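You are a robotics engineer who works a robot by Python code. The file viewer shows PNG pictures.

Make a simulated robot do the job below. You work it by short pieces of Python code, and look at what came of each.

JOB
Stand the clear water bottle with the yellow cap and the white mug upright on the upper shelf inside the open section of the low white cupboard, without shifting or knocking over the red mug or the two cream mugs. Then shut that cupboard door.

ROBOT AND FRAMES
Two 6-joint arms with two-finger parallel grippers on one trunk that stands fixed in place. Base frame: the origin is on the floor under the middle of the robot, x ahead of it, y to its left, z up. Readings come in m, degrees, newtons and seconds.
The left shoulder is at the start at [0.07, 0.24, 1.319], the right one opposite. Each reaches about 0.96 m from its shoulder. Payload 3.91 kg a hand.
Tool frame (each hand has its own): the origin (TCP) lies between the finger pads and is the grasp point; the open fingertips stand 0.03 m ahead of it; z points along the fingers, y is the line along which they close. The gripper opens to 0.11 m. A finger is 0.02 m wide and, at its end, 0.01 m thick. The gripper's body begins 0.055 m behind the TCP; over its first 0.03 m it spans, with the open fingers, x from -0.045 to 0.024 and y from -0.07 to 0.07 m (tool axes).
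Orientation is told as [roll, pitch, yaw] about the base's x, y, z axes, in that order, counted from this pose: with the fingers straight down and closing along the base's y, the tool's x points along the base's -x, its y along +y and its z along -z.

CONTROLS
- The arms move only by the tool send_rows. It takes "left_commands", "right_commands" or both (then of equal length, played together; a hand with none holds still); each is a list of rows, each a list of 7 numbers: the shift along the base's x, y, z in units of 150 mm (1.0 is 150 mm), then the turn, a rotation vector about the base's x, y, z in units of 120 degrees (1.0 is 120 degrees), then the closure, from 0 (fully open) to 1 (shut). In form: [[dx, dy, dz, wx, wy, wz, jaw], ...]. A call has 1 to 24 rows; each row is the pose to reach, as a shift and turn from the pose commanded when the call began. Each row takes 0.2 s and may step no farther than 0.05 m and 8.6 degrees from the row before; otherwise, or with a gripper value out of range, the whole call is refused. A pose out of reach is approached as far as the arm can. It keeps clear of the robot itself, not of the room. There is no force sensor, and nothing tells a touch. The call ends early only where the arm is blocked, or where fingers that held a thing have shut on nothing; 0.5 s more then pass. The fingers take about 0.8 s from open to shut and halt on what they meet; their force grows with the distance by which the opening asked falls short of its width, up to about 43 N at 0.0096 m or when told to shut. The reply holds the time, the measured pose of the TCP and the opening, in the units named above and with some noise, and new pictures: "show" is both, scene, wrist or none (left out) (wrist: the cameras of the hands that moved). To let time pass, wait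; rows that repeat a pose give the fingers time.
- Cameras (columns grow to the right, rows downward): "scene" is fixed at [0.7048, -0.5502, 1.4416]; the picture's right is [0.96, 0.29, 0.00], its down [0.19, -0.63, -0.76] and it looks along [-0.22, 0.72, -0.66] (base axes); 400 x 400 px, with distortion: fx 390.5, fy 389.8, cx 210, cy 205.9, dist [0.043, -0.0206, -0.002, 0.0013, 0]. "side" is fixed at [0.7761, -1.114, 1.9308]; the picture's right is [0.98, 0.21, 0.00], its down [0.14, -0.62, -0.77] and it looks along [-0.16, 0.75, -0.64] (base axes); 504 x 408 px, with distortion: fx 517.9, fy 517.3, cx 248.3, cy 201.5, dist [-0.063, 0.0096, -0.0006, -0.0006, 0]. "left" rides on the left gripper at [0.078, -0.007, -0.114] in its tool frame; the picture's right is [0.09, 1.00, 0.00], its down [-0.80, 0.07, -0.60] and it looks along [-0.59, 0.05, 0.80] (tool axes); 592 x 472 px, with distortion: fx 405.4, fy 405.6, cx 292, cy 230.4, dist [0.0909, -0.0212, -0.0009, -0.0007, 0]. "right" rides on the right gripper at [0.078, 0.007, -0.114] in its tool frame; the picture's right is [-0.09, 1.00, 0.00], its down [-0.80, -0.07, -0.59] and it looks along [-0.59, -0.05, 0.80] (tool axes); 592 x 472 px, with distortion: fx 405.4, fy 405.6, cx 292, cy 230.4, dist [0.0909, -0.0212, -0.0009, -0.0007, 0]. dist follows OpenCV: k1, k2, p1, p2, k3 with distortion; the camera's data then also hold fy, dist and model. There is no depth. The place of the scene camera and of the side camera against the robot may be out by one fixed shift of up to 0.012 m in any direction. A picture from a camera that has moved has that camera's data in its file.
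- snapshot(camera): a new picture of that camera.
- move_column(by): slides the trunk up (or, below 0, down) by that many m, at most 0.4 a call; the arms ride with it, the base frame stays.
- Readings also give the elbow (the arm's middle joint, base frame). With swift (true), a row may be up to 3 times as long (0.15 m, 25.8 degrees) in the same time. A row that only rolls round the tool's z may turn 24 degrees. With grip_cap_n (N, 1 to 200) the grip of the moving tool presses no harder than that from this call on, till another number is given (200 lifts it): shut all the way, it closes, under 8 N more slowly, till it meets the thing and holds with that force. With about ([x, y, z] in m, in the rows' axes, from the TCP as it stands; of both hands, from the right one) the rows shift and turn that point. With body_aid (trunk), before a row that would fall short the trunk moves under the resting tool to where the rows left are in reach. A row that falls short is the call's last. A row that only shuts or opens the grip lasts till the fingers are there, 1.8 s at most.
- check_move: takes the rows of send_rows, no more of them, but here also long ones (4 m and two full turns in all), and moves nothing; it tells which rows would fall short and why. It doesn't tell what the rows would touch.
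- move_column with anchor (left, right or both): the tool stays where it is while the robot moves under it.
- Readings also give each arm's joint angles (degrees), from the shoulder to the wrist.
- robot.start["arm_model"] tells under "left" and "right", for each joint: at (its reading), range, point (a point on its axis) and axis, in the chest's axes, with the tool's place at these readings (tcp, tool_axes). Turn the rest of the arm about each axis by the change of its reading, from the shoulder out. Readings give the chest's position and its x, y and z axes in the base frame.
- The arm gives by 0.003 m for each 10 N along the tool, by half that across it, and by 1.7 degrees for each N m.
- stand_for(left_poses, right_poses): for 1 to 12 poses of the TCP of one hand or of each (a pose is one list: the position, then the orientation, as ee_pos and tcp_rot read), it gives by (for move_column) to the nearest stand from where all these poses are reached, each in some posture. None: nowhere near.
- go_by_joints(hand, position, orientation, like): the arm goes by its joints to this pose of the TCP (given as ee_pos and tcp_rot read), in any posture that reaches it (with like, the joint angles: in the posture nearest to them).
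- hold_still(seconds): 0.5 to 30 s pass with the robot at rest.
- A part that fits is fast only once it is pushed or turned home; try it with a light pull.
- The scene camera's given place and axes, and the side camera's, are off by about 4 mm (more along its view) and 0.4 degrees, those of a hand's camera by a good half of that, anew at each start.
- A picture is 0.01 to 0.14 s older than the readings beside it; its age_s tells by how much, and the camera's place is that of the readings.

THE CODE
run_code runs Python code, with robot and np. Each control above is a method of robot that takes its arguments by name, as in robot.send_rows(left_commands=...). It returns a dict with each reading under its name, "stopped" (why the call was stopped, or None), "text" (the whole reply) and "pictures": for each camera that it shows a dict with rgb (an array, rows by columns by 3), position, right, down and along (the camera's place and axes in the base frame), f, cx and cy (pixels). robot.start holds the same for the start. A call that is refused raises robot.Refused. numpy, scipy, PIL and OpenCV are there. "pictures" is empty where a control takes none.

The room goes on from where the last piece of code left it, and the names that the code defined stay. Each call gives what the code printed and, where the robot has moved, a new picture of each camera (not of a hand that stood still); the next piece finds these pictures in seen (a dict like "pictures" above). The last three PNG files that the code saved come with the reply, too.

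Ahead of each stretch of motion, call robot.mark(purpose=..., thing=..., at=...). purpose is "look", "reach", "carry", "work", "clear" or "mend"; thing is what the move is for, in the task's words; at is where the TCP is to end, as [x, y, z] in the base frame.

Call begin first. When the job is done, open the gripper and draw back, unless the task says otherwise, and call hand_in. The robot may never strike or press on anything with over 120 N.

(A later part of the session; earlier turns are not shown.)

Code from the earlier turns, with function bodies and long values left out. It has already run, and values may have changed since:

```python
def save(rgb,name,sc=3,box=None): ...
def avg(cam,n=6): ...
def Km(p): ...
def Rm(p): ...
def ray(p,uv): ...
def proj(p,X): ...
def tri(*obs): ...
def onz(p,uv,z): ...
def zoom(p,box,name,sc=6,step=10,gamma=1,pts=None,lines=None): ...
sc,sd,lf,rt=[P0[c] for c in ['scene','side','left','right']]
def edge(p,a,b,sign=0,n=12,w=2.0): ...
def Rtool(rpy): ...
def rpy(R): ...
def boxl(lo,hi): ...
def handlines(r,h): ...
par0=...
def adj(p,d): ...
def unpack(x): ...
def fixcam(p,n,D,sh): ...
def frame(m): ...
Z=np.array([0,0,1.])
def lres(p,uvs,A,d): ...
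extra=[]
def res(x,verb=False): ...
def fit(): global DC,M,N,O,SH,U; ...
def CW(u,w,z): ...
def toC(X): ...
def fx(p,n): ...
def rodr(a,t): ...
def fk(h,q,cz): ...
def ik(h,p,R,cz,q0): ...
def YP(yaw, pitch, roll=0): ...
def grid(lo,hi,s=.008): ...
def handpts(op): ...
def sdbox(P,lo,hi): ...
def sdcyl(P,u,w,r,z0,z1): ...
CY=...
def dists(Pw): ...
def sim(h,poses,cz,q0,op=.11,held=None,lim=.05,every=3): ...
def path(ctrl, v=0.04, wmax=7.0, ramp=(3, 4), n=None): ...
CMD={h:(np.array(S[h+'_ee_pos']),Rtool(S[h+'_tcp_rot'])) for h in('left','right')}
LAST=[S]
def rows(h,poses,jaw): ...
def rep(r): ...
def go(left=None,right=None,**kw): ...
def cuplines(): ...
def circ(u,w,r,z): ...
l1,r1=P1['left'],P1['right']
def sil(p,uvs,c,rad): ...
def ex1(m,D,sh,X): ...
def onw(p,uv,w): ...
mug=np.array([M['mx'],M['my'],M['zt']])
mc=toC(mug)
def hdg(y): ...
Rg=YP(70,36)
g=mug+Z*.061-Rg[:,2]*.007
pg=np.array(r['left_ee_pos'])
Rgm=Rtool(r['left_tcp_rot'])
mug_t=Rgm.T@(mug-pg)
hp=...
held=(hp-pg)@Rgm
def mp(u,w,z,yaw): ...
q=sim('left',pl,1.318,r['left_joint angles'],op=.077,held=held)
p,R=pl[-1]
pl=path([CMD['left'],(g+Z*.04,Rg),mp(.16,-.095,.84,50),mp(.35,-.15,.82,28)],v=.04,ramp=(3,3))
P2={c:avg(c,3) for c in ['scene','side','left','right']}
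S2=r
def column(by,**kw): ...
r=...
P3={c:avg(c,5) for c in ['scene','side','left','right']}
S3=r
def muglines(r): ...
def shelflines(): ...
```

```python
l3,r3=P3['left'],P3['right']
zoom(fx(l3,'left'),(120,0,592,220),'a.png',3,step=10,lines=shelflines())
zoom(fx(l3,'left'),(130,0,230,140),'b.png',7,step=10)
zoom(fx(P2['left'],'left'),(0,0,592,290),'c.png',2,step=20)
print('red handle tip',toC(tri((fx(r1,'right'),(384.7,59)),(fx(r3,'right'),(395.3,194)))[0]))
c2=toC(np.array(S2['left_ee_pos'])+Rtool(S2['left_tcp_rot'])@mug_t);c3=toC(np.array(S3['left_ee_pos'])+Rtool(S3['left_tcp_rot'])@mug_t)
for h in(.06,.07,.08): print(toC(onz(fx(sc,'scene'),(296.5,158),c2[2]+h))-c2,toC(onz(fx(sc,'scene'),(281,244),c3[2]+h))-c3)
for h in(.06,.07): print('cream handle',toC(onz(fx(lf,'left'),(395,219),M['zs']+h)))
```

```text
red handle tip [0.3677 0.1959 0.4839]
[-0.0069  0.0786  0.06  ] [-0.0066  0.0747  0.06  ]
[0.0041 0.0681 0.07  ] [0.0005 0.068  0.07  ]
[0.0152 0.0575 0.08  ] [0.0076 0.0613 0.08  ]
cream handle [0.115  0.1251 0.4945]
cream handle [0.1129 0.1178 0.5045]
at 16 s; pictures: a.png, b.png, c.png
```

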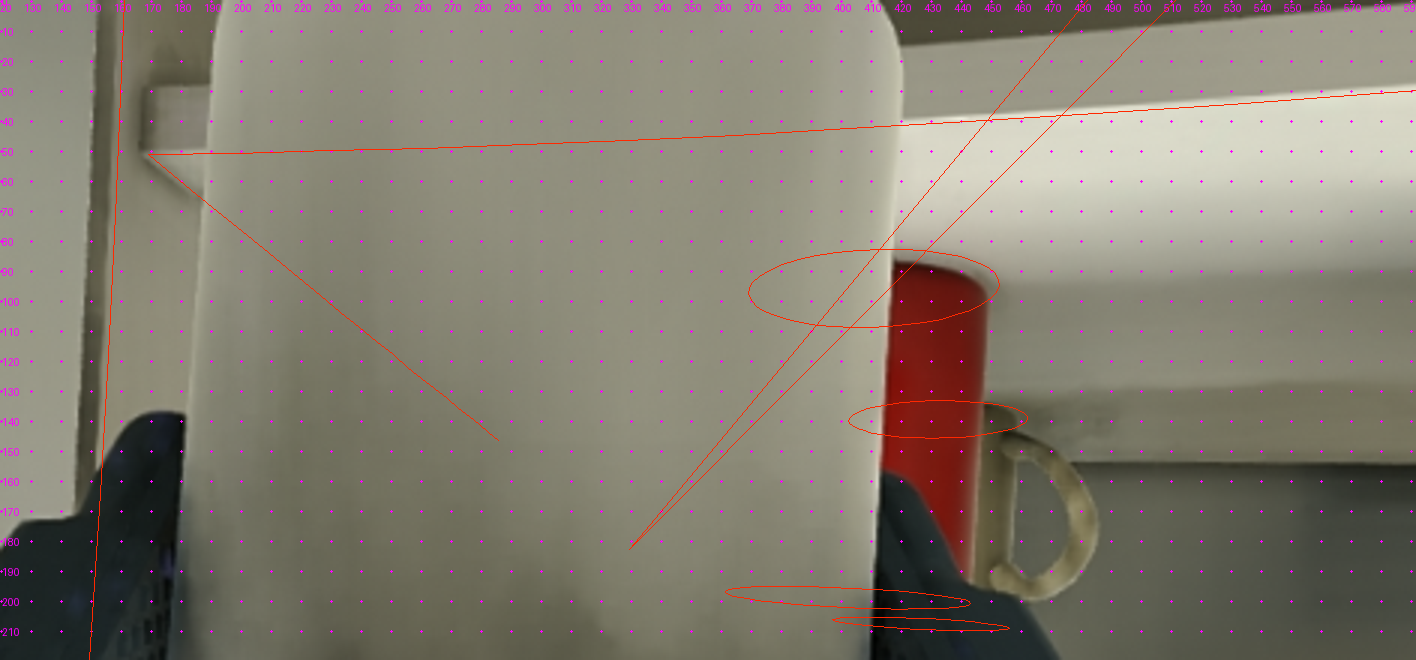

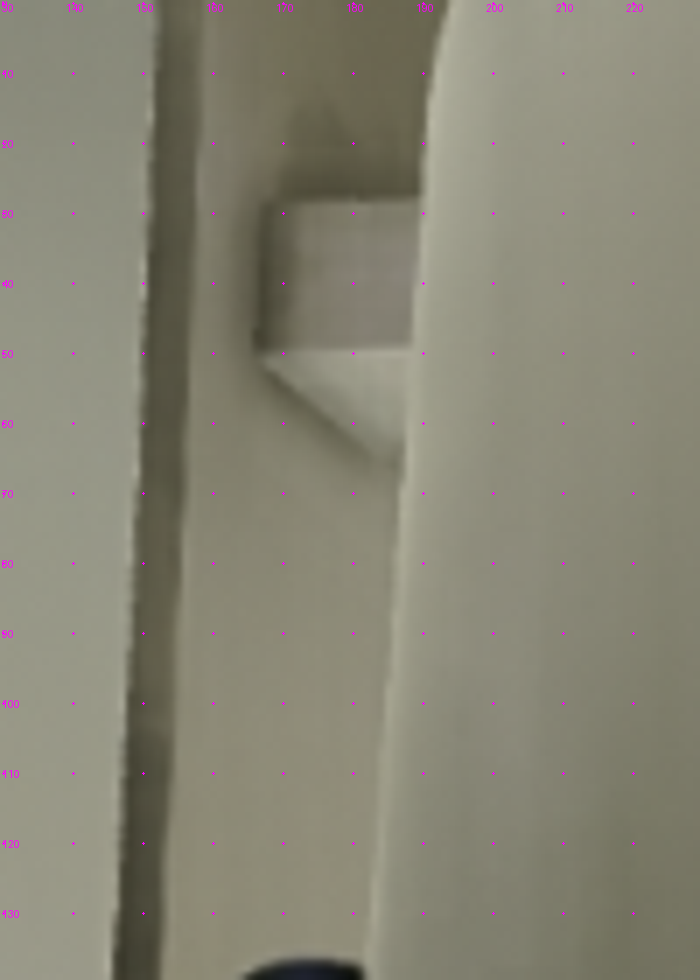

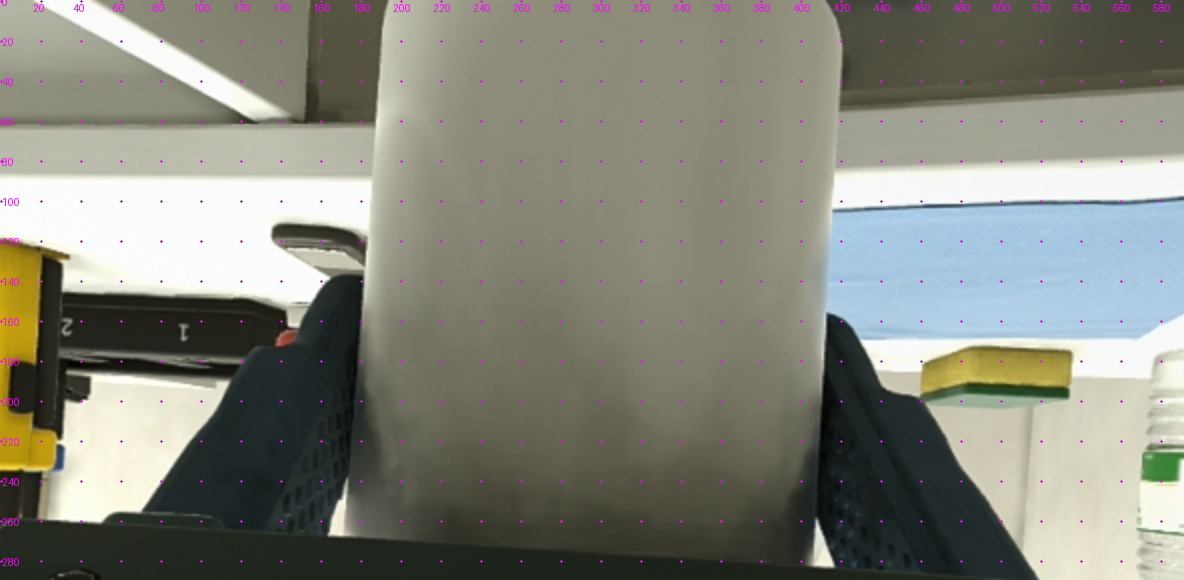

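```python
l2=P2['left'];par0.update(M);par0.update(rr=.038);keys=list(par0)
E3={'tu':np.vstack([edge(l2,(20,86.5),(175,87.5),1,n=5,w=3),edge(l2,(425,85),(585,78),1,n=5,w=3)]),'tl':np.vstack([edge(l2,(20,62.5),(110,61),1,n=4,w=3),edge(l2,(428,53),(585,44),1,n=5,w=3)]),
'sh':np.vstack([edge(l3,(174,49.3),(185,49.2),1,n=2),edge(l3,(428,38.5),(585,28),1,n=5,w=3)]),'shr':np.vstack([edge(r3,(345,158.5),(425,150.5),1,n=5),edge(r3,(480,145),(530,140),1,n=3)])}
print({k:len(v) for k,v in E3.items()})
def ex3(m,D,sh,X):
    O,U,N=frame(m);a=fixcam(l2,'left',D,sh);b=fixcam(l3,'left',D,sh);c=fixcam(r3,'right',D,sh);r={}
    r['tu2']=lres(a,E3['tu'],X(0,m['wt'],m['zt']),U)/.8;r['tl2']=lres(a,E3['tl'],X(0,m['wt'],m['zu']),U)/.8
    r['sh3']=lres(b,E3['sh'],X(0,m['ws'],m['zs']),U)/.8;r['shr']=lres(c,E3['shr'],X(0,m['ws'],m['zs']),U)/.8
    r['shR']=(proj(b,X(m['W'],m['ws'],m['zs']))[0]-(166.3,49.5))/1
    red=X(m['ru'],m['rw'],0)
    r['reds']=np.r_[sil(b,[(447.5,125)],red,m['rr']),sil(fixcam(lf,'left',D,sh),[(280.3,268),(322,268)],red,m['rr']),sil(fixcam(r1,'right',D,sh),[(398.7,45),(435,45)],red,m['rr'])]/.8
    return r
extra[:]=[ex1,ex3];fit()
print('cream',toC([M['cmx'],M['cmy'],M['cmz']]),'bottle',toC([M['bx'],M['by'],M['bz']]))
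CY.update(red=(M['ru'],M['rw'],.039,.43,.535),redH=(.36,.145,.018,.45,.53),creamH=(.111,.105,.015,.45,.52))
hp=np.vstack([[mug+.039*hdg(a)+Z*z for a in range(0,360,15) for z in np.linspace(0,.096,7)],[mug+rr*hdg(a)+Z*z for a in (80,86,92) for rr in(.055,.074) for z in(.02,.05,.08)]]);held=(hp-pg)@Rgm
zf=M['zs']+(mug[2]-M['zt']);print(zf)
pl=path([CMD['left'],mp(.405,-.04,zf+.025,28),mp(.418,.068,zf+.022,28),mp(.418,.068,zf+.008,28)],v=.032,ramp=(3,4))
q=sim('left',pl,.997,S3['left_joint angles'],op=.077,held=held)
print(robot.check_move(left_commands=rows('left',pl+[mp(.418,.068,zf-.005,28)],1))['text'])
```

```text
{'tu': 10, 'tl': 9, 'sh': 7, 'shr': 8}
('right', 5) [-1.8  1.8]
('right', 6) [-0.9 -1.5]
('scene', 12) [-0.2 -1.7]
c4 [ 0.4 -2.5]
mfoot [-2.3]
tl2 [ 0.6  0.3 -0.7  0.8 -0.7 -0.7 -0.6 -0.7  1.3]
('prior', 'scene') [-0.2 -1.  -0.2  0.5 -1.3 -1. ]
('prior', 'left') [-0.1  0.5  0.8  1.2 -0.2  0.1]
('prior', 'right') [ 1.1  1.2  0.6  1.3 -0.5  0.4]
th=45.0418(0.0882) Ox=0.4938(0.0015) Oy=0.6074(0.0020) W=0.5046(0.0016) zb=0.0926(0.0041) zs=0.4330(0.0008) ws=0.0141(0.0014) zt=0.7988(0.0007) zu=0.7812(0.0008) wt=-0.0312(0.0020) dx=0.5301(0.0008) dy=-0.1868(0.0006) da=55.0074(0.0841) dt=0.0178(0.0004) dzt=0.7759(0.0010) dzb=0.0758(0.0028) dL=0.5212(0.0032) hx=0.4131(0.0010) hy=0.6106(0.0019) hz1=0.7382(0.0025) hz0=0.5719(0.0028) ha=0.0455(0.0018) hb=0.0545(0.0017) c1x=0.5794(0.0017) c1y=0.5031(0.0031) c2x=0.7699(0.0015) c2y=0.3257(0.0025) c3x=0.9500(0.0018) c3y=0.5186(0.0032) c4x=0.7607(0.0018) c4y=0.6952(0.0023) cmx=0.5966(0.0014) cmy=0.5665(0.0015) cmz=0.5295(0.0022) lx=0.4731(0.0016) ly=0.6023(0.0024) bx=0.7561(0.0016) by=0.7756(0.0026) bz=1.0134(0.0019) mx=0.6026(0.0009) my=0.6193(0.0019) mz=0.8950(0.0010) mr=0.0381(0.0004) br=0.0318(0.0006) ru=0.3075(0.0012) rw=0.1365(0.0021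) rz=0.5315(0.0024) fw=0.0095(0.0003) fz=0.0290(0.0010) rr=0.0371(0.0006)
{'scene': array([-0.0005, -0.003 , -0.0009,  0.0024, -0.0067, -0.0051]), 'side': array([ 0.0006,  0.0036, -0.0004, -0.0047, -0.0035, -0.001 ]), 'left': array([-0.0002,  0.0008,  0.0023,  0.0034, -0.0006,  0.0003]), 'right': array([ 0.0018,  0.002 ,  0.0016,  0.0035, -0.0014,  0.0012])} [ 0.0006 -0.002   0.0005]
cream [0.1016 0.0437 0.5295] bottle [0.0668 0.3044 1.0134]
0.4335573061009407
0 [ 0.351 -0.147  0.563] [  8.  -8.  97. -34. -57.  31.] dq 3 
3 [ 0.382 -0.079  0.54 ] [ 18.  -4.  81. -33. -53.  36.] dq 6 
6 [0.407 0.004 0.523] [ 29.   1.  61. -31. -45.  41.] dq 7 
9 [0.414 0.061 0.512] [ 38.   4.  44. -32. -37.  45.] dq 5 
10 [0.414 0.063 0.507] [ 39.   4.  42. -33. -36.  46.] dq 2 
[(('held', 'shelf'), (0.008, 10)), (('finger', 'redH'), (0.025, 10)), (('body', 'door'), (0.029, 7)), (('body', 'R'), (0.032, 9)), (('held', 'redH'), (0.033, 9)), (('finger', 'R'), (0.035, 10)), (('finger', 'red'), (0.036, 10)), (('finger', 'door'), (0.04, 6)), (('held', 'R'), (0.048, 10)), (('finger', 'shelf'), (0.049, 10))]
every row is in reach
at 16 s; pictures: scene, side
```

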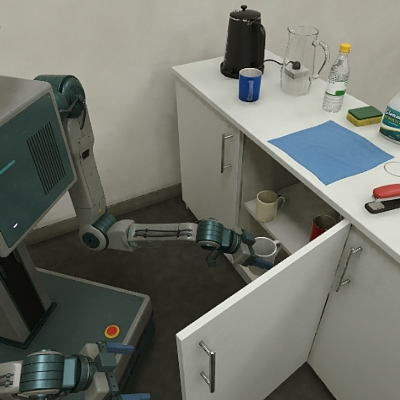

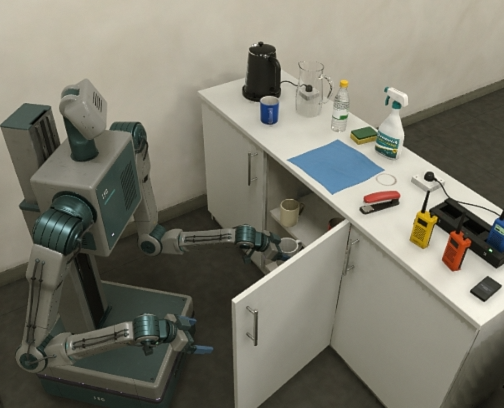

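```python
pl=path([CMD['left'],mp(.405,-.04,zf+.025,28),mp(.421,.069,zf+.022,28),mp(.421,.069,zf+.008,28)],v=.032,ramp=(3,4))+[mp(.421,.069,zf+.003,28),mp(.421,.069,zf-.0015,28)]
robot.mark(purpose='carry',thing='white mug',at=[float(x) for x in pl[-1][0]])
r=go(left=(pl,1))
P4={c:avg(c,4) for c in ['scene','left','right']};S4=r
print(toC(np.array(r['left_ee_pos'])+Rtool(r['left_tcp_rot'])@mug_t))
zoom(fx(P4['right'],'right'),(320,130,460,270),'a.png',8,step=10,lines=shelflines()+muglines(r))
zoom(fx(P4['right'],'right'),(320,130,460,270),'b.png',8,step=10)
```

```text
stopped None t 19.0 chest [0.0024, 0.0004, 0.9972]
left [0.833, 0.3578, 0.4988] C [0.4164 0.0631 0.4988] err [-0.0012  0.0001  0.001 ] [ 0.1  0.  -0. ] open 0.0771 [39.3, 3.8, 0.0, 40.7, -34.4, -34.5, 47.5]
right [0.4203, -0.211, 0.6105] C [ 0.5263 -0.631   0.6105] err [ 0.0003 -0.001   0.0005] [-0.2  0.1 -0.4] open 0.1097 [-17.1, 20.1, 0.0, 130.4, 43.1, -67.2, -28.4]
[0.4201 0.0682 0.433 ]
at 19 s; pictures: scene, left, side, a.png, b.png
```

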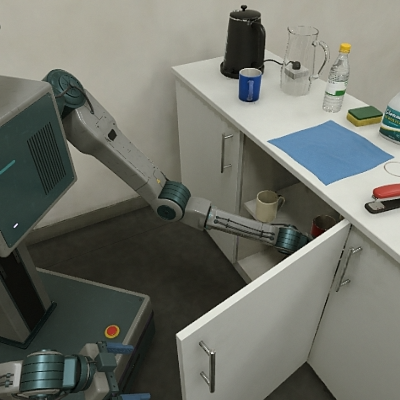

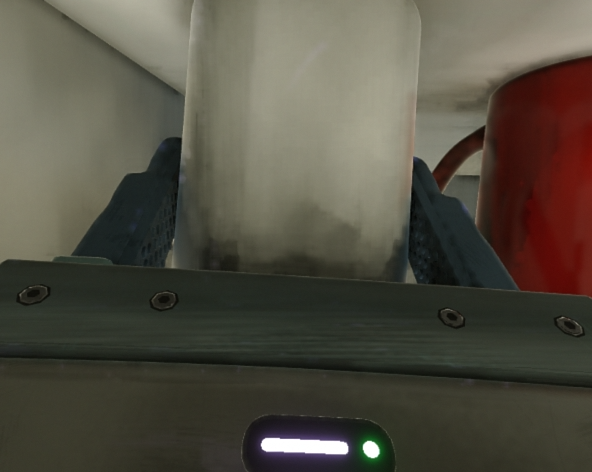

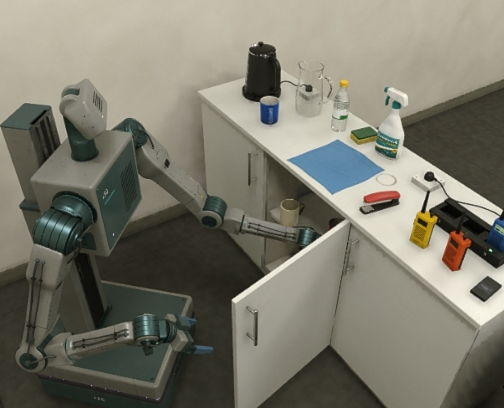

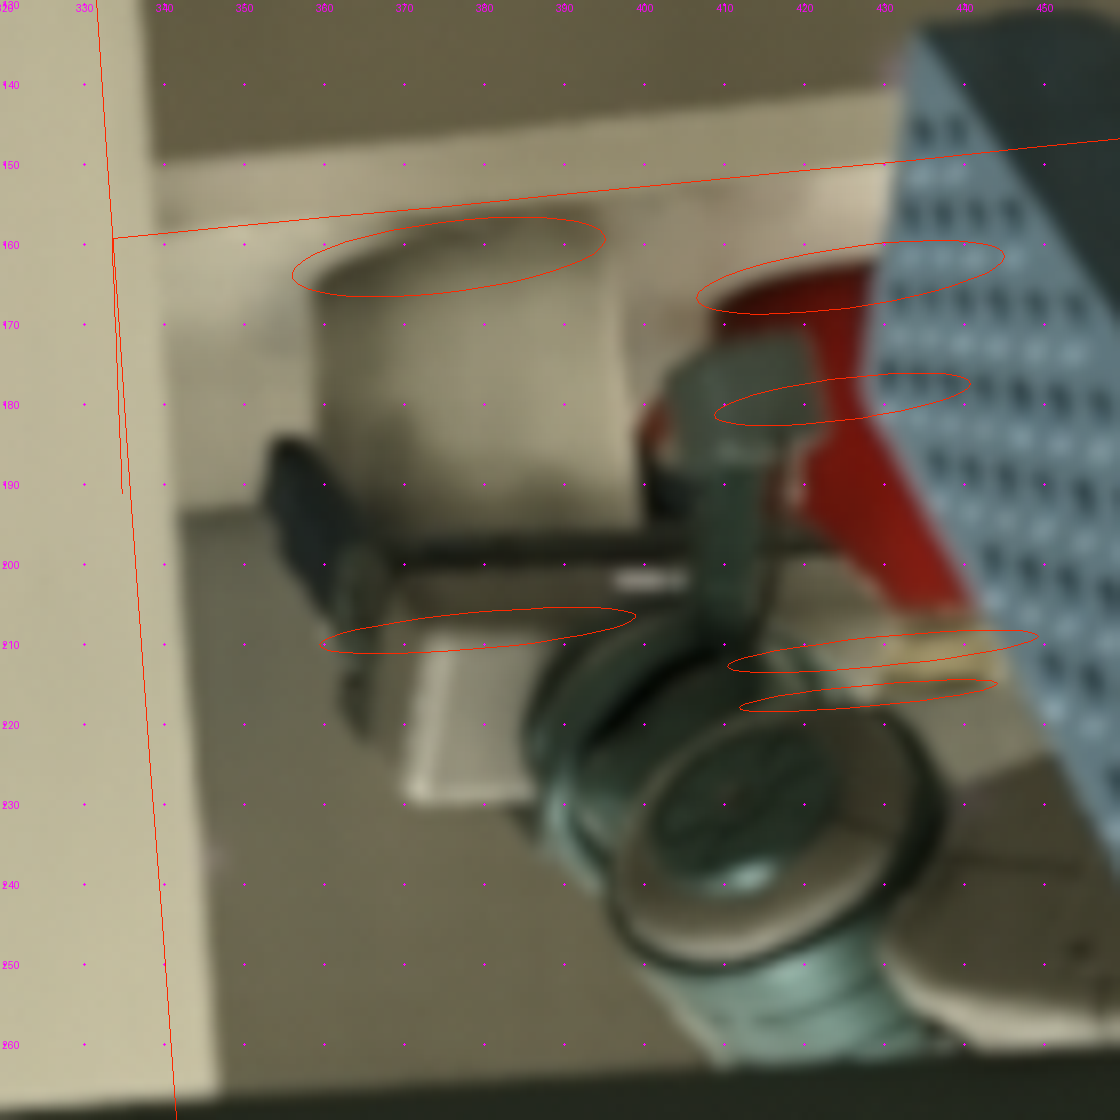

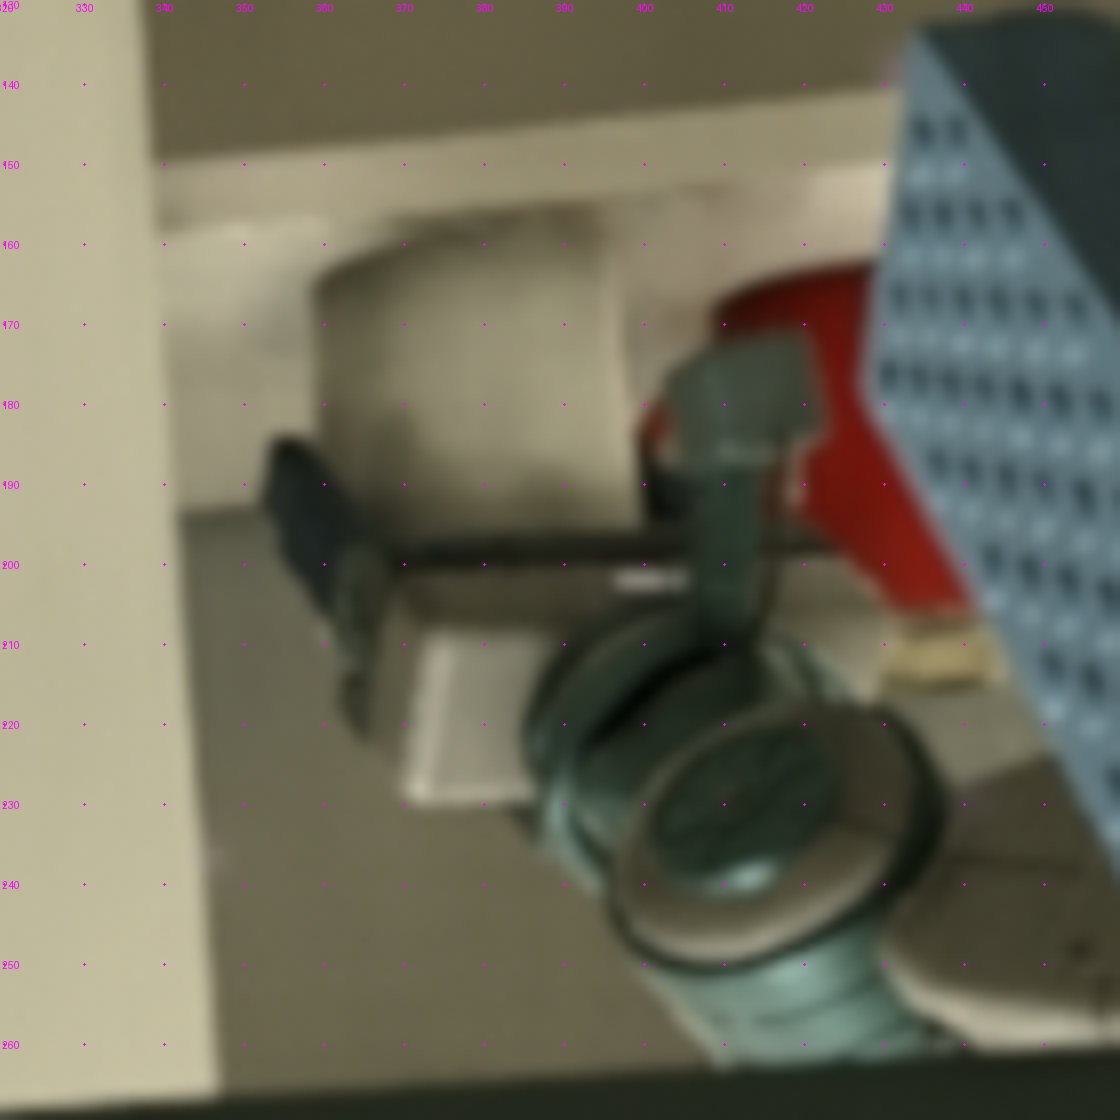

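```python
CY['white']=(.420,.0685,.039,.43,.53)
p,R=CMD['left']
pl=path([CMD['left'],(p-hdg(28)*.085+Z*.012,R),(p-hdg(28)*.16+Z*.06,YP(30,34))],v=.04,ramp=(3,2))
q=sim('left',pl,.997,r['left_joint angles'],op=.097)
robot.mark(purpose='clear',thing='white mug',at=[float(x) for x in pl[-1][0]])
r=go(left=([CMD['left']]+pl,.12))
P5={c:avg(c,3) for c in ['scene','left','right','side']};S5=r
print('jug handle',toC(tri((fx(l1,'left'),(286,245)),(fx(sc,'scene'),(329,56)),(fx(sd,'side'),(333,88)))[0]))
zoom(fx(P5['left'],'left'),(100,0,592,280),'a.png',2.5,step=20,lines=shelflines()+muglines(S4))
```

```text
0 [0.414 0.053 0.5  ] [ 38.   3.  43. -34. -36.  47.] dq 3 
3 [ 0.389 -0.028  0.524] [ 24.  -0.  70. -32. -47.  41.] dq 9 
6 [ 0.37  -0.089  0.558] [ 16.  -5.  86. -35. -54.  38.] dq 2 
[(('finger', 'white'), (0.008, 0)), (('body', 'white'), (0.019, 0)), (('finger', 'R'), (0.026, 0)), (('finger', 'redH'), (0.028, 0)), (('finger', 'red'), (0.031, 0)), (('body', 'R'), (0.032, 0)), (('body', 'door'), (0.032, 1)), (('finger', 'door'), (0.037, 0)), (('wrist', 'white'), (0.039, 0)), (('finger', 'shelf'), (0.041, 0))]
stopped None t 22.0 chest [0.002, 0.0001, 0.9971]
left [0.6923, 0.2824, 0.5592] C [ 0.3701 -0.0897  0.5592] err [-0.0006 -0.0002  0.0014] [ 0.1 -0.1 -0. ] open 0.0964 [15.4, -4.6, 0.0, 86.8, -35.6, -54.2, 37.4]
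right [0.4201, -0.2115, 0.6103] C [ 0.5265 -0.6315  0.6103] err [ 0.0001 -0.0015  0.0003] [-0.2  0.1 -0.3] open 0.1097 [-17.1, 20.2, 0.0, 130.4, 43.1, -67.2, -28.4]
jug handle [-0.0267  0.3436  0.9344]
at 22 s; pictures: scene, left, side, a.png
```

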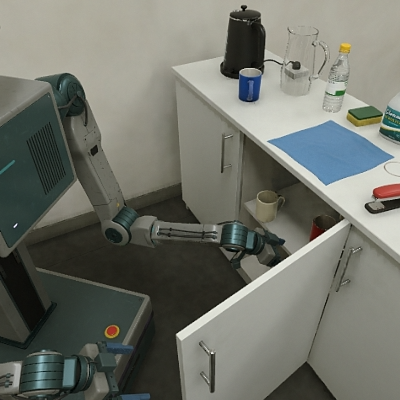

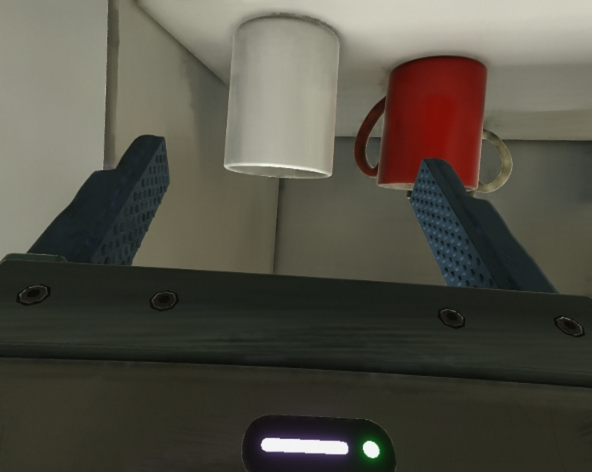

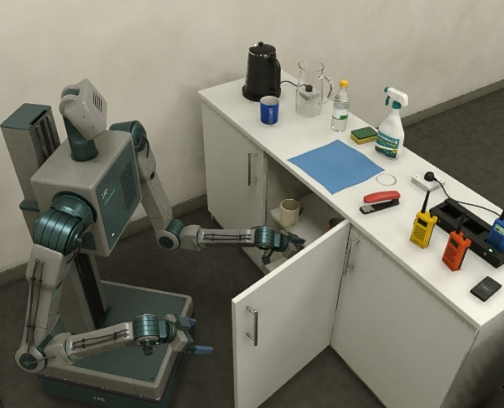

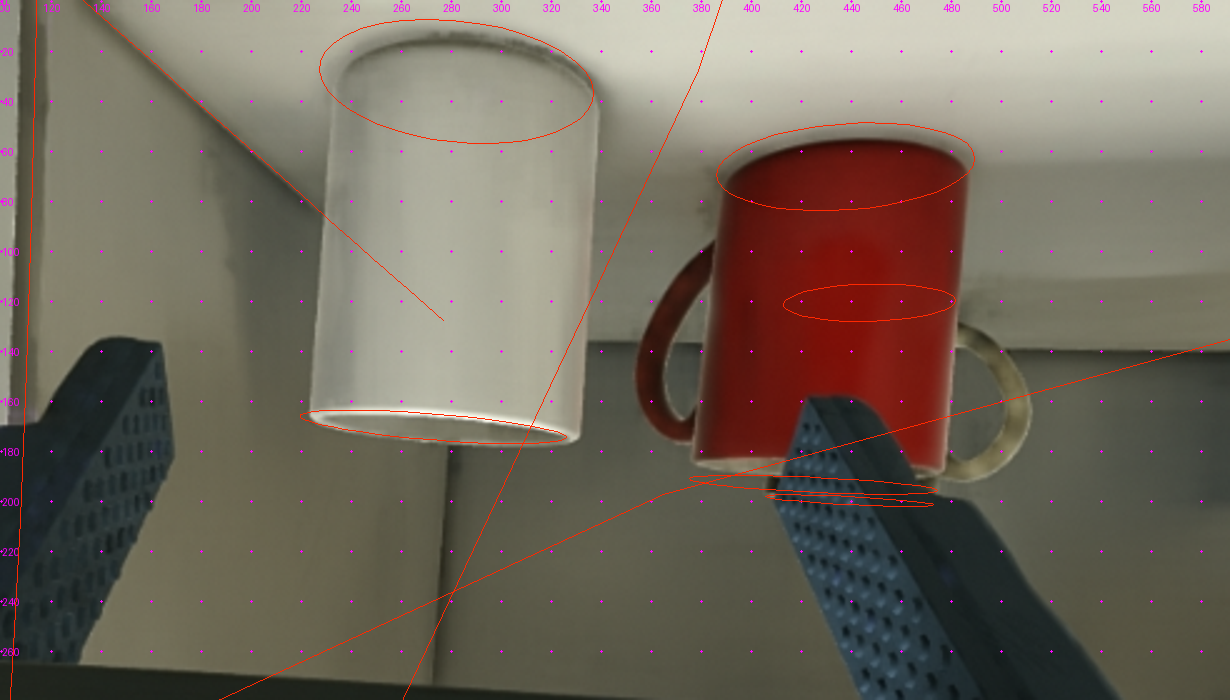

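```python
CY['jugH']=(-.042,.336,.02,.85,1.0)
bot=np.array([M['bx'],M['by'],M['zt']]);Rb=YP(47,19);gb=bot+Z*.110-Rb[:,2]*.007
pre=gb-hdg(47)*.125+Z*.012
pl=path([CMD['left'],(CW(.30,-.135,.72),YP(35,26)),(CW(.19,-.12,.935),YP(42,19)),(CW(.085,.07,.935),Rb),(pre,Rb)],v=.046,ramp=(3,3))
q=sim('left',pl,.997,r['left_joint angles'],op=.097,lim=.07,every=2)
q=sim('left',[(gb,Rb)],.997,q,op=.097,lim=.07)
print(robot.check_move(left_commands=rows('left',pl+[(gb,Rb)],.12))['text'])
```

```text
0 [ 0.365 -0.093  0.571] [ 15.  -5.  89. -36. -56.  37.] dq 2 
2 [ 0.335 -0.109  0.638] [ 13.  -6. 102. -36. -62.  32.] dq 7 
4 [ 0.298 -0.123  0.72 ] [ 13.  -6. 115. -37. -70.  27.] dq 6 
6 [ 0.258 -0.129  0.801] [ 16.  -3. 125. -37. -80.  21.] dq 5 
8 [ 0.215 -0.117  0.879] [ 24.   6. 130. -33. -93.  19.] dq 6 
10 [ 0.162 -0.065  0.929] [  29.   25.  129.  -19. -100.   28.] dq 11 
12 [0.118 0.013 0.935] [ 28.  42. 120.  -6. -94.  41.] dq 7 
14 [0.087 0.098 0.93 ] [ 30.  48. 106.  -0. -83.  44.] dq 7 
16 [0.073 0.162 0.924] [ 34.  48.  94.   0. -73.  40.] dq 5 
17 [0.071 0.173 0.923] [ 35.  48.  92.   0. -72.  40.] dq 2 
[(('cam', 'top'), (0.057, 17)), (('finger', 'top'), (0.059, 6)), (('fore', 'top'), (0.059, 17))]
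0 [0.067 0.298 0.911] [ 52.  41.  60.  -4. -52.  29.] dq 32 
[(('body', 'bottle'), (0.012, 0)), (('finger', 'bottle'), (0.016, 0)), (('finger', 'jugH'), (0.03, 0)), (('fore', 'top'), (0.032, 0)), (('wrist', 'bottle'), (0.043, 0)), (('cam', 'top'), (0.045, 0)), (('fore', 'L'), (0.053, 0)), (('finger', 'jug'), (0.056, 0)), (('body', 'jug'), (0.058, 0)), (('finger', 'sponge'), (0.062, 0))]
every row is in reach
at 22 s; pictures: scene, side
```

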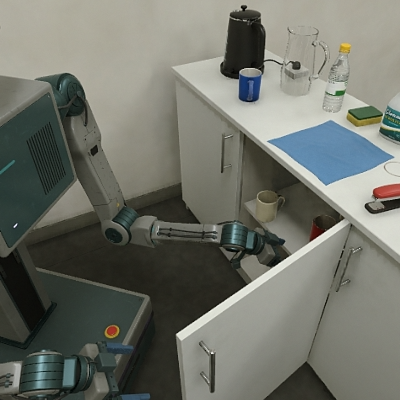

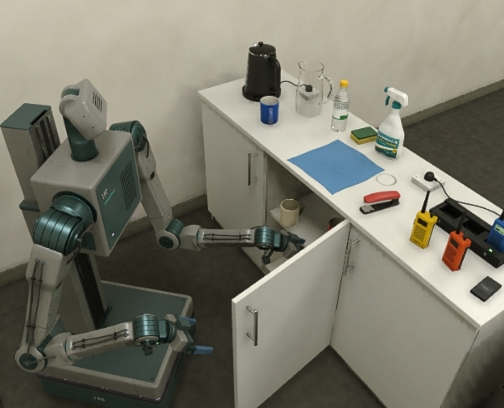

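```python
robot.mark(purpose='reach',thing='clear water bottle with the yellow cap',at=[float(x) for x in gb])
r=go(left=(pl,.12))
P6={c:avg(c,4) for c in ['scene','left','right','side']};S6=r
bc=toC(bot);L=[circ(bc[0],bc[1],.032,M['zt']+z) for z in(0,.06,.11,.13)]
zoom(fx(P6['left'],'left'),(100,0,592,290),'a.png',2.7,step=20,lines=L)
zoom(fx(P6['scene'],'scene'),(100,20,380,200),'b.png',4.5,step=20)
```

```text
stopped None t 26.9 chest [0.002, 0.0008, 0.9977]
left [0.665, 0.6805, 0.9238] C [0.0695 0.1727 0.9238] err [-0.0013  0.0011  0.0007] [-0. -0.  0.] open 0.0964 [34.9, 47.9, 0.0, 92.4, 0.5, -72.4, 39.7]
right [0.4195, -0.2102, 0.6094] C [ 0.5252 -0.631   0.6094] err [-0.0005 -0.0002 -0.0006] [-0.2  0.2 -0.2] open 0.1097 [-17.1, 20.2, 0.0, 130.4, 43.1, -67.2, -28.4]
at 27 s; pictures: scene, left, side, a.png, b.png
```

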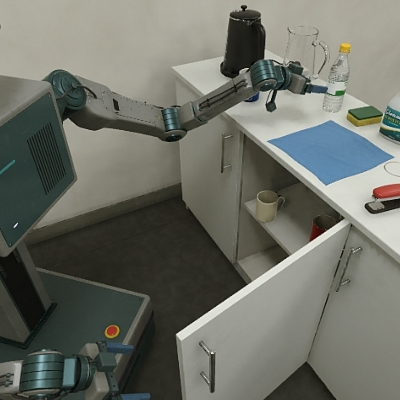

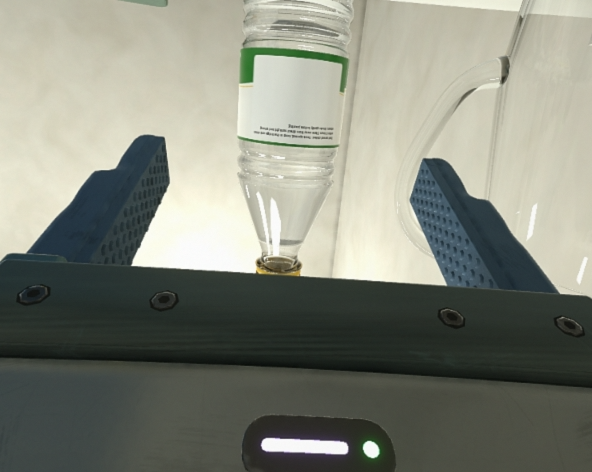

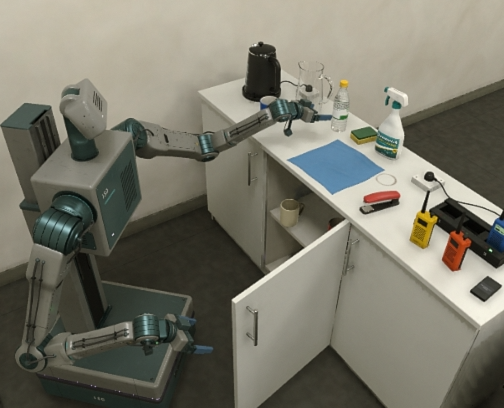

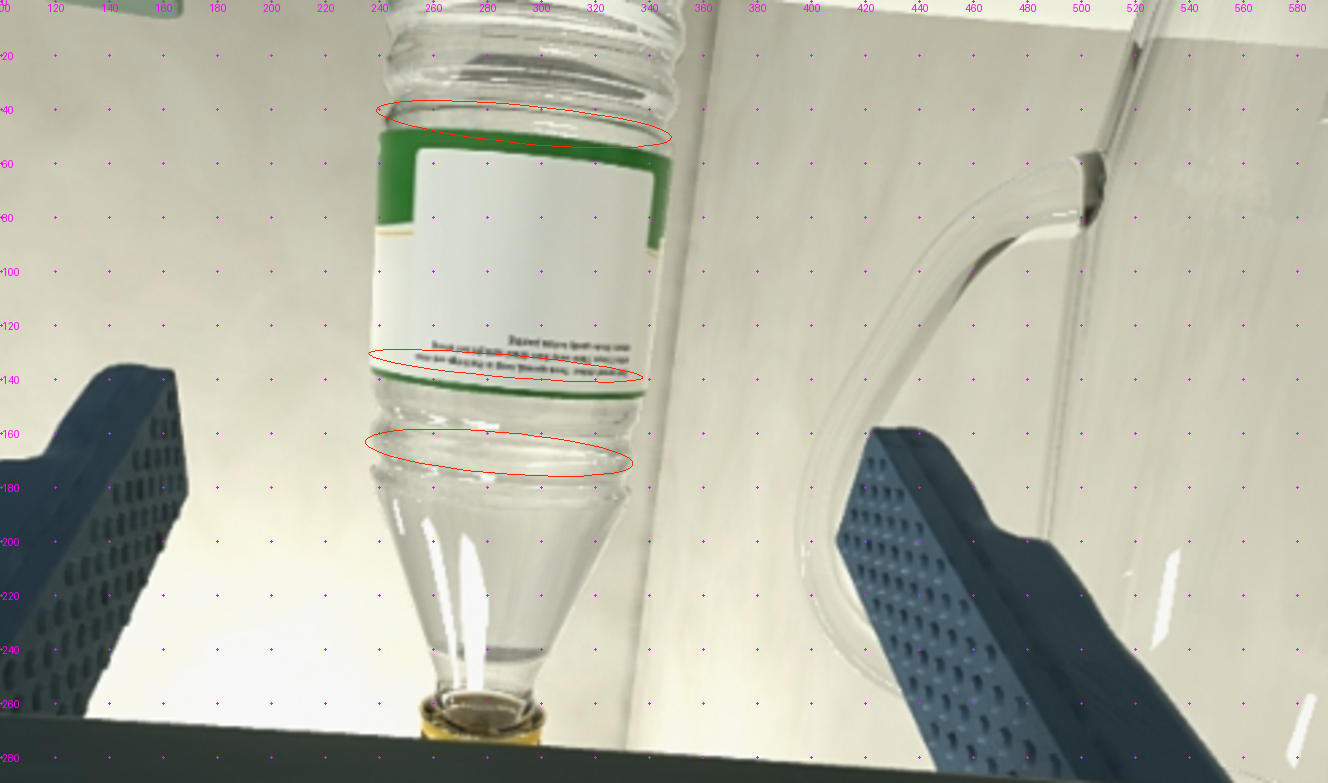

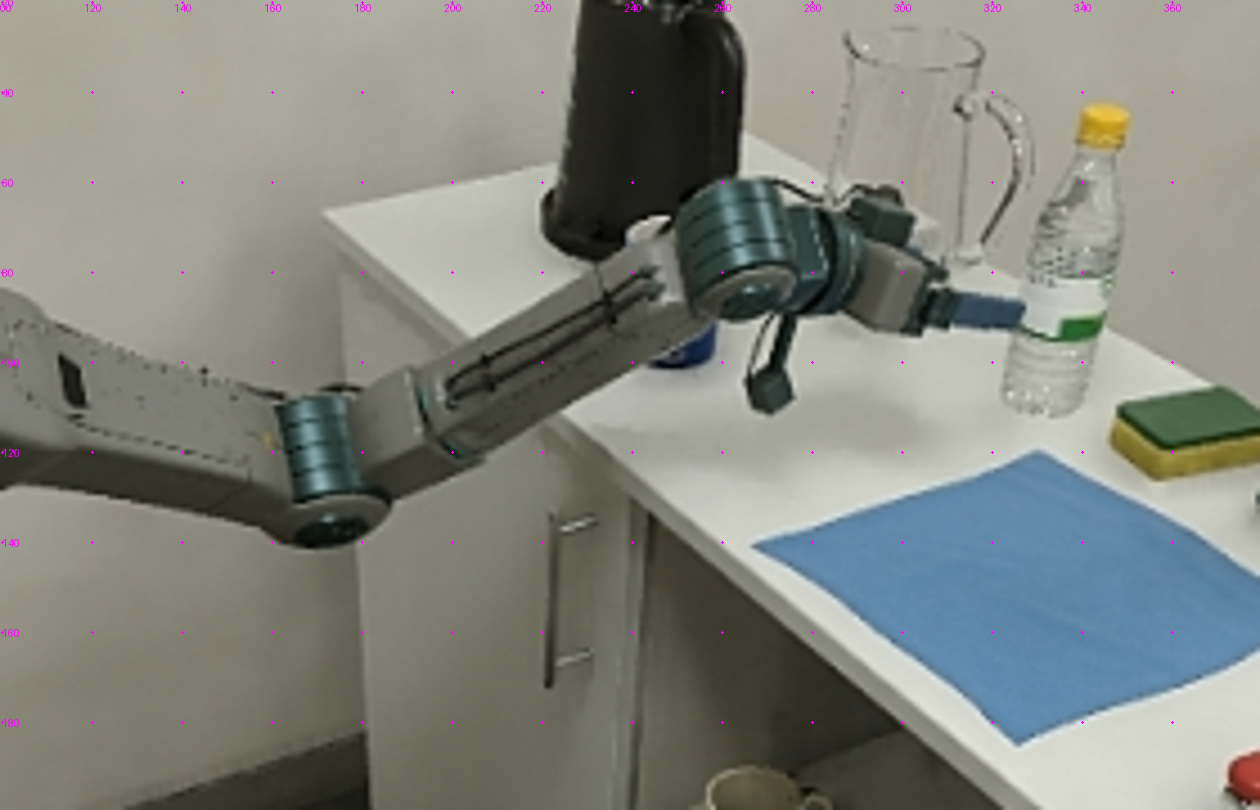

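```python
gb=bot+Z*.106-Rb[:,2]*.007+U*.001
pl=path([CMD['left'],(gb,Rb)],v=.03,ramp=(2,3))
q=sim('left',pl,.997,r['left_joint angles'],op=.097)
robot.mark(purpose='reach',thing='clear water bottle with the yellow cap',at=[float(x) for x in gb])
r=go(left=(pl+[pl[-1]],[.12]*len(pl)+[1]),grip_cap_n=30)
P7={c:avg(c,3) for c in ['scene','left']};S7=r
```

```text
0 [0.071 0.185 0.922] [ 36.  47.  89.  -0. -70.  39.] dq 3 
3 [0.069 0.257 0.912] [ 45.  43.  72.  -2. -59.  32.] dq 6 
6 [0.068 0.298 0.907] [ 52.  41.  60.  -4. -52.  29.] dq 2 
[(('body', 'bottle'), (0.012, 6)), (('finger', 'bottle'), (0.016, 6)), (('fore', 'top'), (0.03, 6)), (('finger', 'jugH'), (0.031, 6)), (('cam', 'top'), (0.041, 6)), (('wrist', 'bottle'), (0.043, 6))]
stopped None t 30.7 chest [0.0022, 0.001, 0.9977]
left [0.7485, 0.7694, 0.9069] C [0.0658 0.2946 0.9069] err [-0.0038 -0.0007 -0.0002] [0.3 0.1 0.2] open 0.0633 [51.1, 41.5, 0.0, 61.6, -3.9, -52.8, 29.4]
right [0.4195, -0.2101, 0.6095] C [ 0.5251 -0.631   0.6095] err [-0.0005 -0.0001 -0.0005] [-0.2  0.2 -0.2] open 0.1097 [-17.1, 20.2, 0.0, 130.4, 43.1, -67.2, -28.3]
at 31 s; pictures: scene, left, side
```

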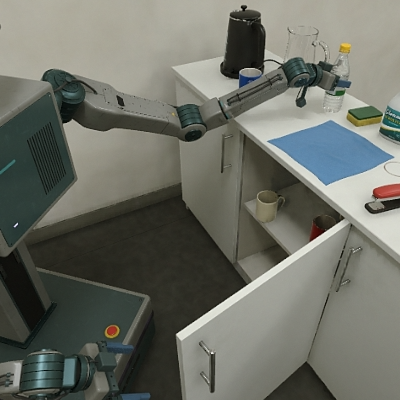

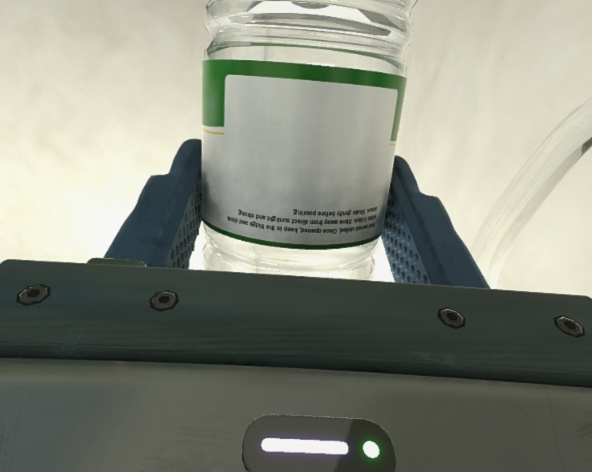

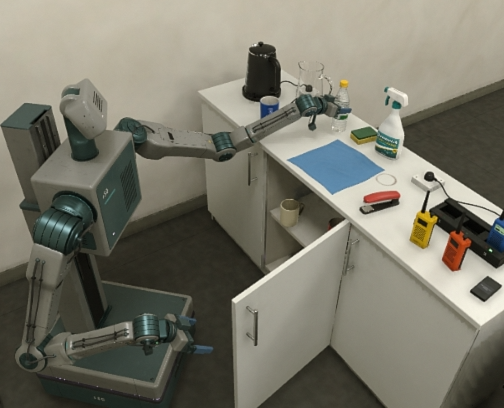

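```python
pb=np.array(r['left_ee_pos']);Rbm=Rtool(r['left_tcp_rot']);bot_t=Rbm.T@(bot-pb);print(bot_t);bot_t[1]=0
CY.pop('bottle',None)
hb=np.array([bot+(.032 if z<.145 else .016+.016*max(0,(.19-z)/.045))*hdg(a)+Z*z for a in range(0,360,20) for z in np.linspace(0,.216,14)]);heldb=(hb-pb)@Rbm
def bp(u,w,z,yaw):
    R=YP(yaw,19);return (CW(u,w,z)-R@bot_t,R)
zs=M['zs']
pl=path([CMD['left'],(gb+Z*.04,Rb),bp(.15,.02,.84,42),bp(.225,-.125,.83,36),bp(.215,-.125,.50,37),bp(.208,-.06,zs+.028,38)],v=.045,ramp=(3,3))
print(len(pl));q=sim('left',pl,.997,r['left_joint angles'],op=.063,held=heldb,lim=.06,every=2)
p2=path([pl[-1],bp(.213,.08,zs+.022,38),bp(.213,.08,zs+.008,38)],v=.03,ramp=(2,4))+[bp(.213,.08,zs,38)]
q=sim('left',p2,.997,q,op=.085,held=heldb,lim=.06)
print([np.round(toC(p+R@bot_t),3).tolist() for p,R in pl])
print(robot.check_move(left_commands=rows('left',pl,1))['text'])
```

```text
[ 0.0991 -0.0018  0.0442]
21
0 [0.069 0.293 0.92 ] [ 52.  41.  62.  -4. -54.  28.] dq 1 
2 [0.088 0.227 0.944] [ 46.  43.  79.  -2. -66.  31.] dq 10 
4 [0.112 0.143 0.948] [ 38.  43.  97.  -1. -77.  35.] dq 8 
6 [0.138 0.058 0.947] [ 34.  39. 111.  -4. -88.  36.] dq 7 
8 [ 0.169 -0.024  0.945] [ 32.  30. 123. -12. -96.  30.] dq 6 
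10 [ 0.205 -0.099  0.925] [ 29.  13. 131. -24. -98.  19.] dq 9 
12 [ 0.218 -0.13   0.845] [ 17.   5. 132. -31. -85.  21.] dq 7 
14 [ 0.218 -0.134  0.757] [  5.   3. 127. -35. -71.  30.] dq 7 
16 [ 0.215 -0.126  0.67 ] [ -1.   4. 118. -39. -59.  41.] dq 6 
18 [ 0.21  -0.095  0.593] [ -2.   7. 105. -44. -51.  53.] dq 6 
20 [ 0.207 -0.069  0.569] [  0.  10.  99. -44. -48.  58.] dq 2 
[(('held', 'top'), (0.013, 0)), (('held', 'sponge'), (0.029, 0)), (('fore', 'top'), (0.036, 0)), (('finger', 'jugH'), (0.05, 0)), (('held', 'L'), (0.051, 0)), (('held', 'shelf'), (0.051, 20)), (('cam', 'top'), (0.054, 0)), (('fore', 'L'), (0.057, 0))]
0 [ 0.207 -0.057  0.569] [  1.  11.  98. -43. -48.  58.] dq 2 
3 [0.21  0.019 0.563] [  9.  16.  86. -40. -44.  60.] dq 4 
6 [0.212 0.068 0.553] [ 15.  17.  76. -40. -39.  62.] dq 2 
8 [0.212 0.071 0.541] [ 15.  17.  73. -42. -37.  64.] dq 1 
[(('held', 'shelf'), (-0.0, 8)), (('body', 'cream1'), (0.006, 8)), (('finger', 'cream1'), (0.011, 8)), (('finger', 'red'), (0.019, 8)), (('finger', 'creamH'), (0.036, 8)), (('held', 'red'), (0.038, 8)), (('held', 'cream1'), (0.039, 3)), (('wrist', 'cream1'), (0.053, 8))]
[[0.069, 0.302, 0.812], [0.076, 0.278, 0.827], [0.088, 0.237, 0.836], [0.1, 0.195, 0.839], [0.112, 0.152, 0.84], [0.125, 0.11, 0.839], [0.138, 0.068, 0.839], [0.153, 0.026, 0.838], [0.17, -0.015, 0.837], [0.189, -0.055, 0.835], [0.206, -0.09, 0.817], [0.216, -0.111, 0.78], [0.22, -0.121, 0.737], [0.221, -0.124, 0.693], [0.22, -0.125, 0.649], [0.218, -0.122, 0.605], [0.216, -0.116, 0.562], [0.214, -0.104, 0.519], [0.211, -0.086, 0.485], [0.209, -0.068, 0.467], [0.208, -0.06, 0.461]]
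every row is in reach
at 31 s; pictures: scene, side
```

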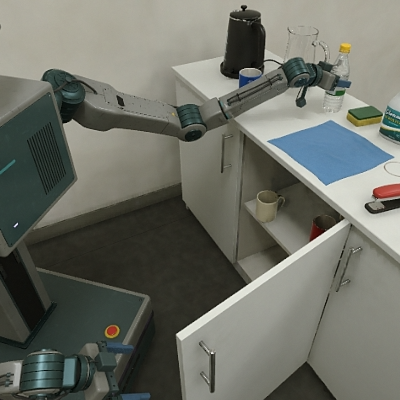

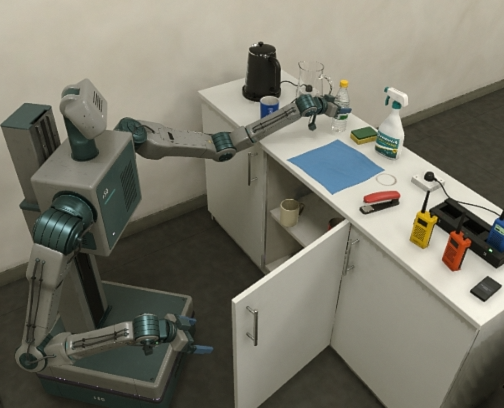

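```python
HP=handpts(.083);allp=np.vstack([HP['finger'][0],HP['body'][0],heldb]);out=[]
CY['cream1']=(.1016,.0437,.040,.43,.531);CY['red']=(M['ru'],M['rw'],.038,.43,.53)
for u in np.arange(.19,.27,.005):
  for w in np.arange(.06,.11,.005):
    for yaw in(35,40,45,50,55,60):
        p,R=bp(u,w,zs,yaw);P=toC(p+allp@R.T)
        d=[sdcyl(P,*CY[k]).min() for k in('cream1','creamH','red','white')];out.append((min(d),u,w,yaw,*d))
out=np.array(sorted(out,reverse=True))
for yaw in(35,40,45,50,55,60): print(out[(out[:,3]==yaw)][0],out[(out[:,3]==yaw)&(out[:,2]>.069)][0])
```

```text
[ 0.0291  0.24    0.06   35.      0.0303  0.0686  0.0291  0.087 ] [ 0.021   0.235   0.07   35.      0.021   0.0595  0.0212  0.0914]
[ 0.028   0.23    0.06   40.      0.0292  0.0584  0.028   0.0959] [ 0.0207  0.225   0.07   40.      0.0207  0.0508  0.0215  0.0998]
[ 0.0259  0.225   0.06   45.      0.0259  0.0538  0.0268  0.0994] [ 0.0211  0.22    0.07   45.      0.0211  0.0457  0.0214  0.1037]
[ 0.0241  0.225   0.06   50.      0.0269  0.0545  0.0241  0.0985] [ 0.0194  0.22    0.07   50.      0.0228  0.046   0.0194  0.0997]
[ 0.0231  0.22    0.06   55.      0.0231  0.0517  0.025   0.0967] [ 0.0188  0.215   0.07   55.      0.0188  0.0426  0.0217  0.0968]
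[ 0.024   0.22    0.06   60.      0.025   0.0538  0.024   0.0893] [ 0.02    0.215   0.07   60.      0.02    0.0443  0.0212  0.0898]
at 31 s; pictures: none, as the robot has not moved
```

```python
pl=path([CMD['left'],(gb+Z*.04,Rb),bp(.145,.02,.845,43),bp(.22,-.135,.84,40),bp(.217,-.13,.50,40),bp(.22,-.055,zs+.028,40)],v=.044,ramp=(3,3))
print(len(pl));q=sim('left',pl,.997,r['left_joint angles'],op=.063,held=heldb,lim=.06,every=4)
assert len(pl)<=24
robot.mark(purpose='carry',thing='clear water bottle with the yellow cap',at=[float(x) for x in bp(.228,.066,zs,40)[0]])
r=go(left=(pl,1))
P8={c:avg(c,4) for c in ['scene','left','right','side']};S8=r
def botlines(r):
    R=Rtool(r['left_tcp_rot']);c=toC(np.array(r['left_ee_pos'])+R@bot_t);print('bottle base',c);return [circ(c[0],c[1],.031,c[2]),circ(c[0],c[1],.032,c[2]+.064),circ(c[0],c[1],.032,c[2]+.114),circ(c[0],c[1],.016,c[2]+.215)]
L=botlines(r)
zoom(fx(P8['scene'],'scene'),(190,160,340,280),'a.png',8,lines=L,gamma=.8)
zoom(fx(P8['left'],'left'),(0,0,592,290),'b.png',2.2,step=20,lines=L+shelflines()[8:])
zoom(fx(P7['left'],'left'),(0,0,592,290),'c.png',2.2,step=20,lines=botlines(S7))
```

```text
22
0 [0.069 0.293 0.92 ] [ 52.  41.  61.  -4. -54.  28.] dq 1 
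4 [0.108 0.147 0.95 ] [ 39.  43.  96.  -2. -77.  35.] dq 8 
8 [ 0.16  -0.016  0.952] [ 33.  31. 122. -12. -97.  31.] dq 6 
12 [ 0.214 -0.134  0.874] [ 21.   2. 133. -36. -89.  18.] dq 7 
16 [ 0.217 -0.137  0.704] [  1.   1. 121. -42. -64.  37.] dq 6 
20 [ 0.219 -0.073  0.574] [  2.   7.  99. -47. -50.  58.] dq 4 
21 [ 0.219 -0.064  0.569] [  2.   8.  97. -47. -49.  59.] dq 2 
[(('held', 'top'), (0.013, 0)), (('held', 'sponge'), (0.029, 0)), (('fore', 'top'), (0.036, 0)), (('held', 'shelf'), (0.047, 21)), (('finger', 'jugH'), (0.05, 0)), (('held', 'L'), (0.05, 0)), (('cam', 'top'), (0.054, 0)), (('fore', 'L'), (0.057, 0))]
stopped None t 36.0 chest [0.0016, 0.0001, 0.9987]
left [0.6009, 0.405, 0.5693] C [ 0.2188 -0.0675  0.5693] err [-0.0024 -0.0019  0.0001] [ 0.2  0.2 -0. ] open 0.0633 [1.9, 7.4, 0.0, 97.6, -47.2, -49.4, 58.2]
right [0.4198, -0.2106, 0.609] C [ 0.5257 -0.6311  0.609 ] err [-0.0002 -0.0006 -0.001 ] [-0.2  0.1 -0.3] open 0.1097 [-17.1, 20.2, 0.0, 130.4, 43.1, -67.2, -28.4]
bottle base [ 0.2192 -0.058   0.4612]
bottle base [0.065  0.3043 0.7988]
at 36 s; pictures: scene, left, side, a.png, b.png, c.png
```

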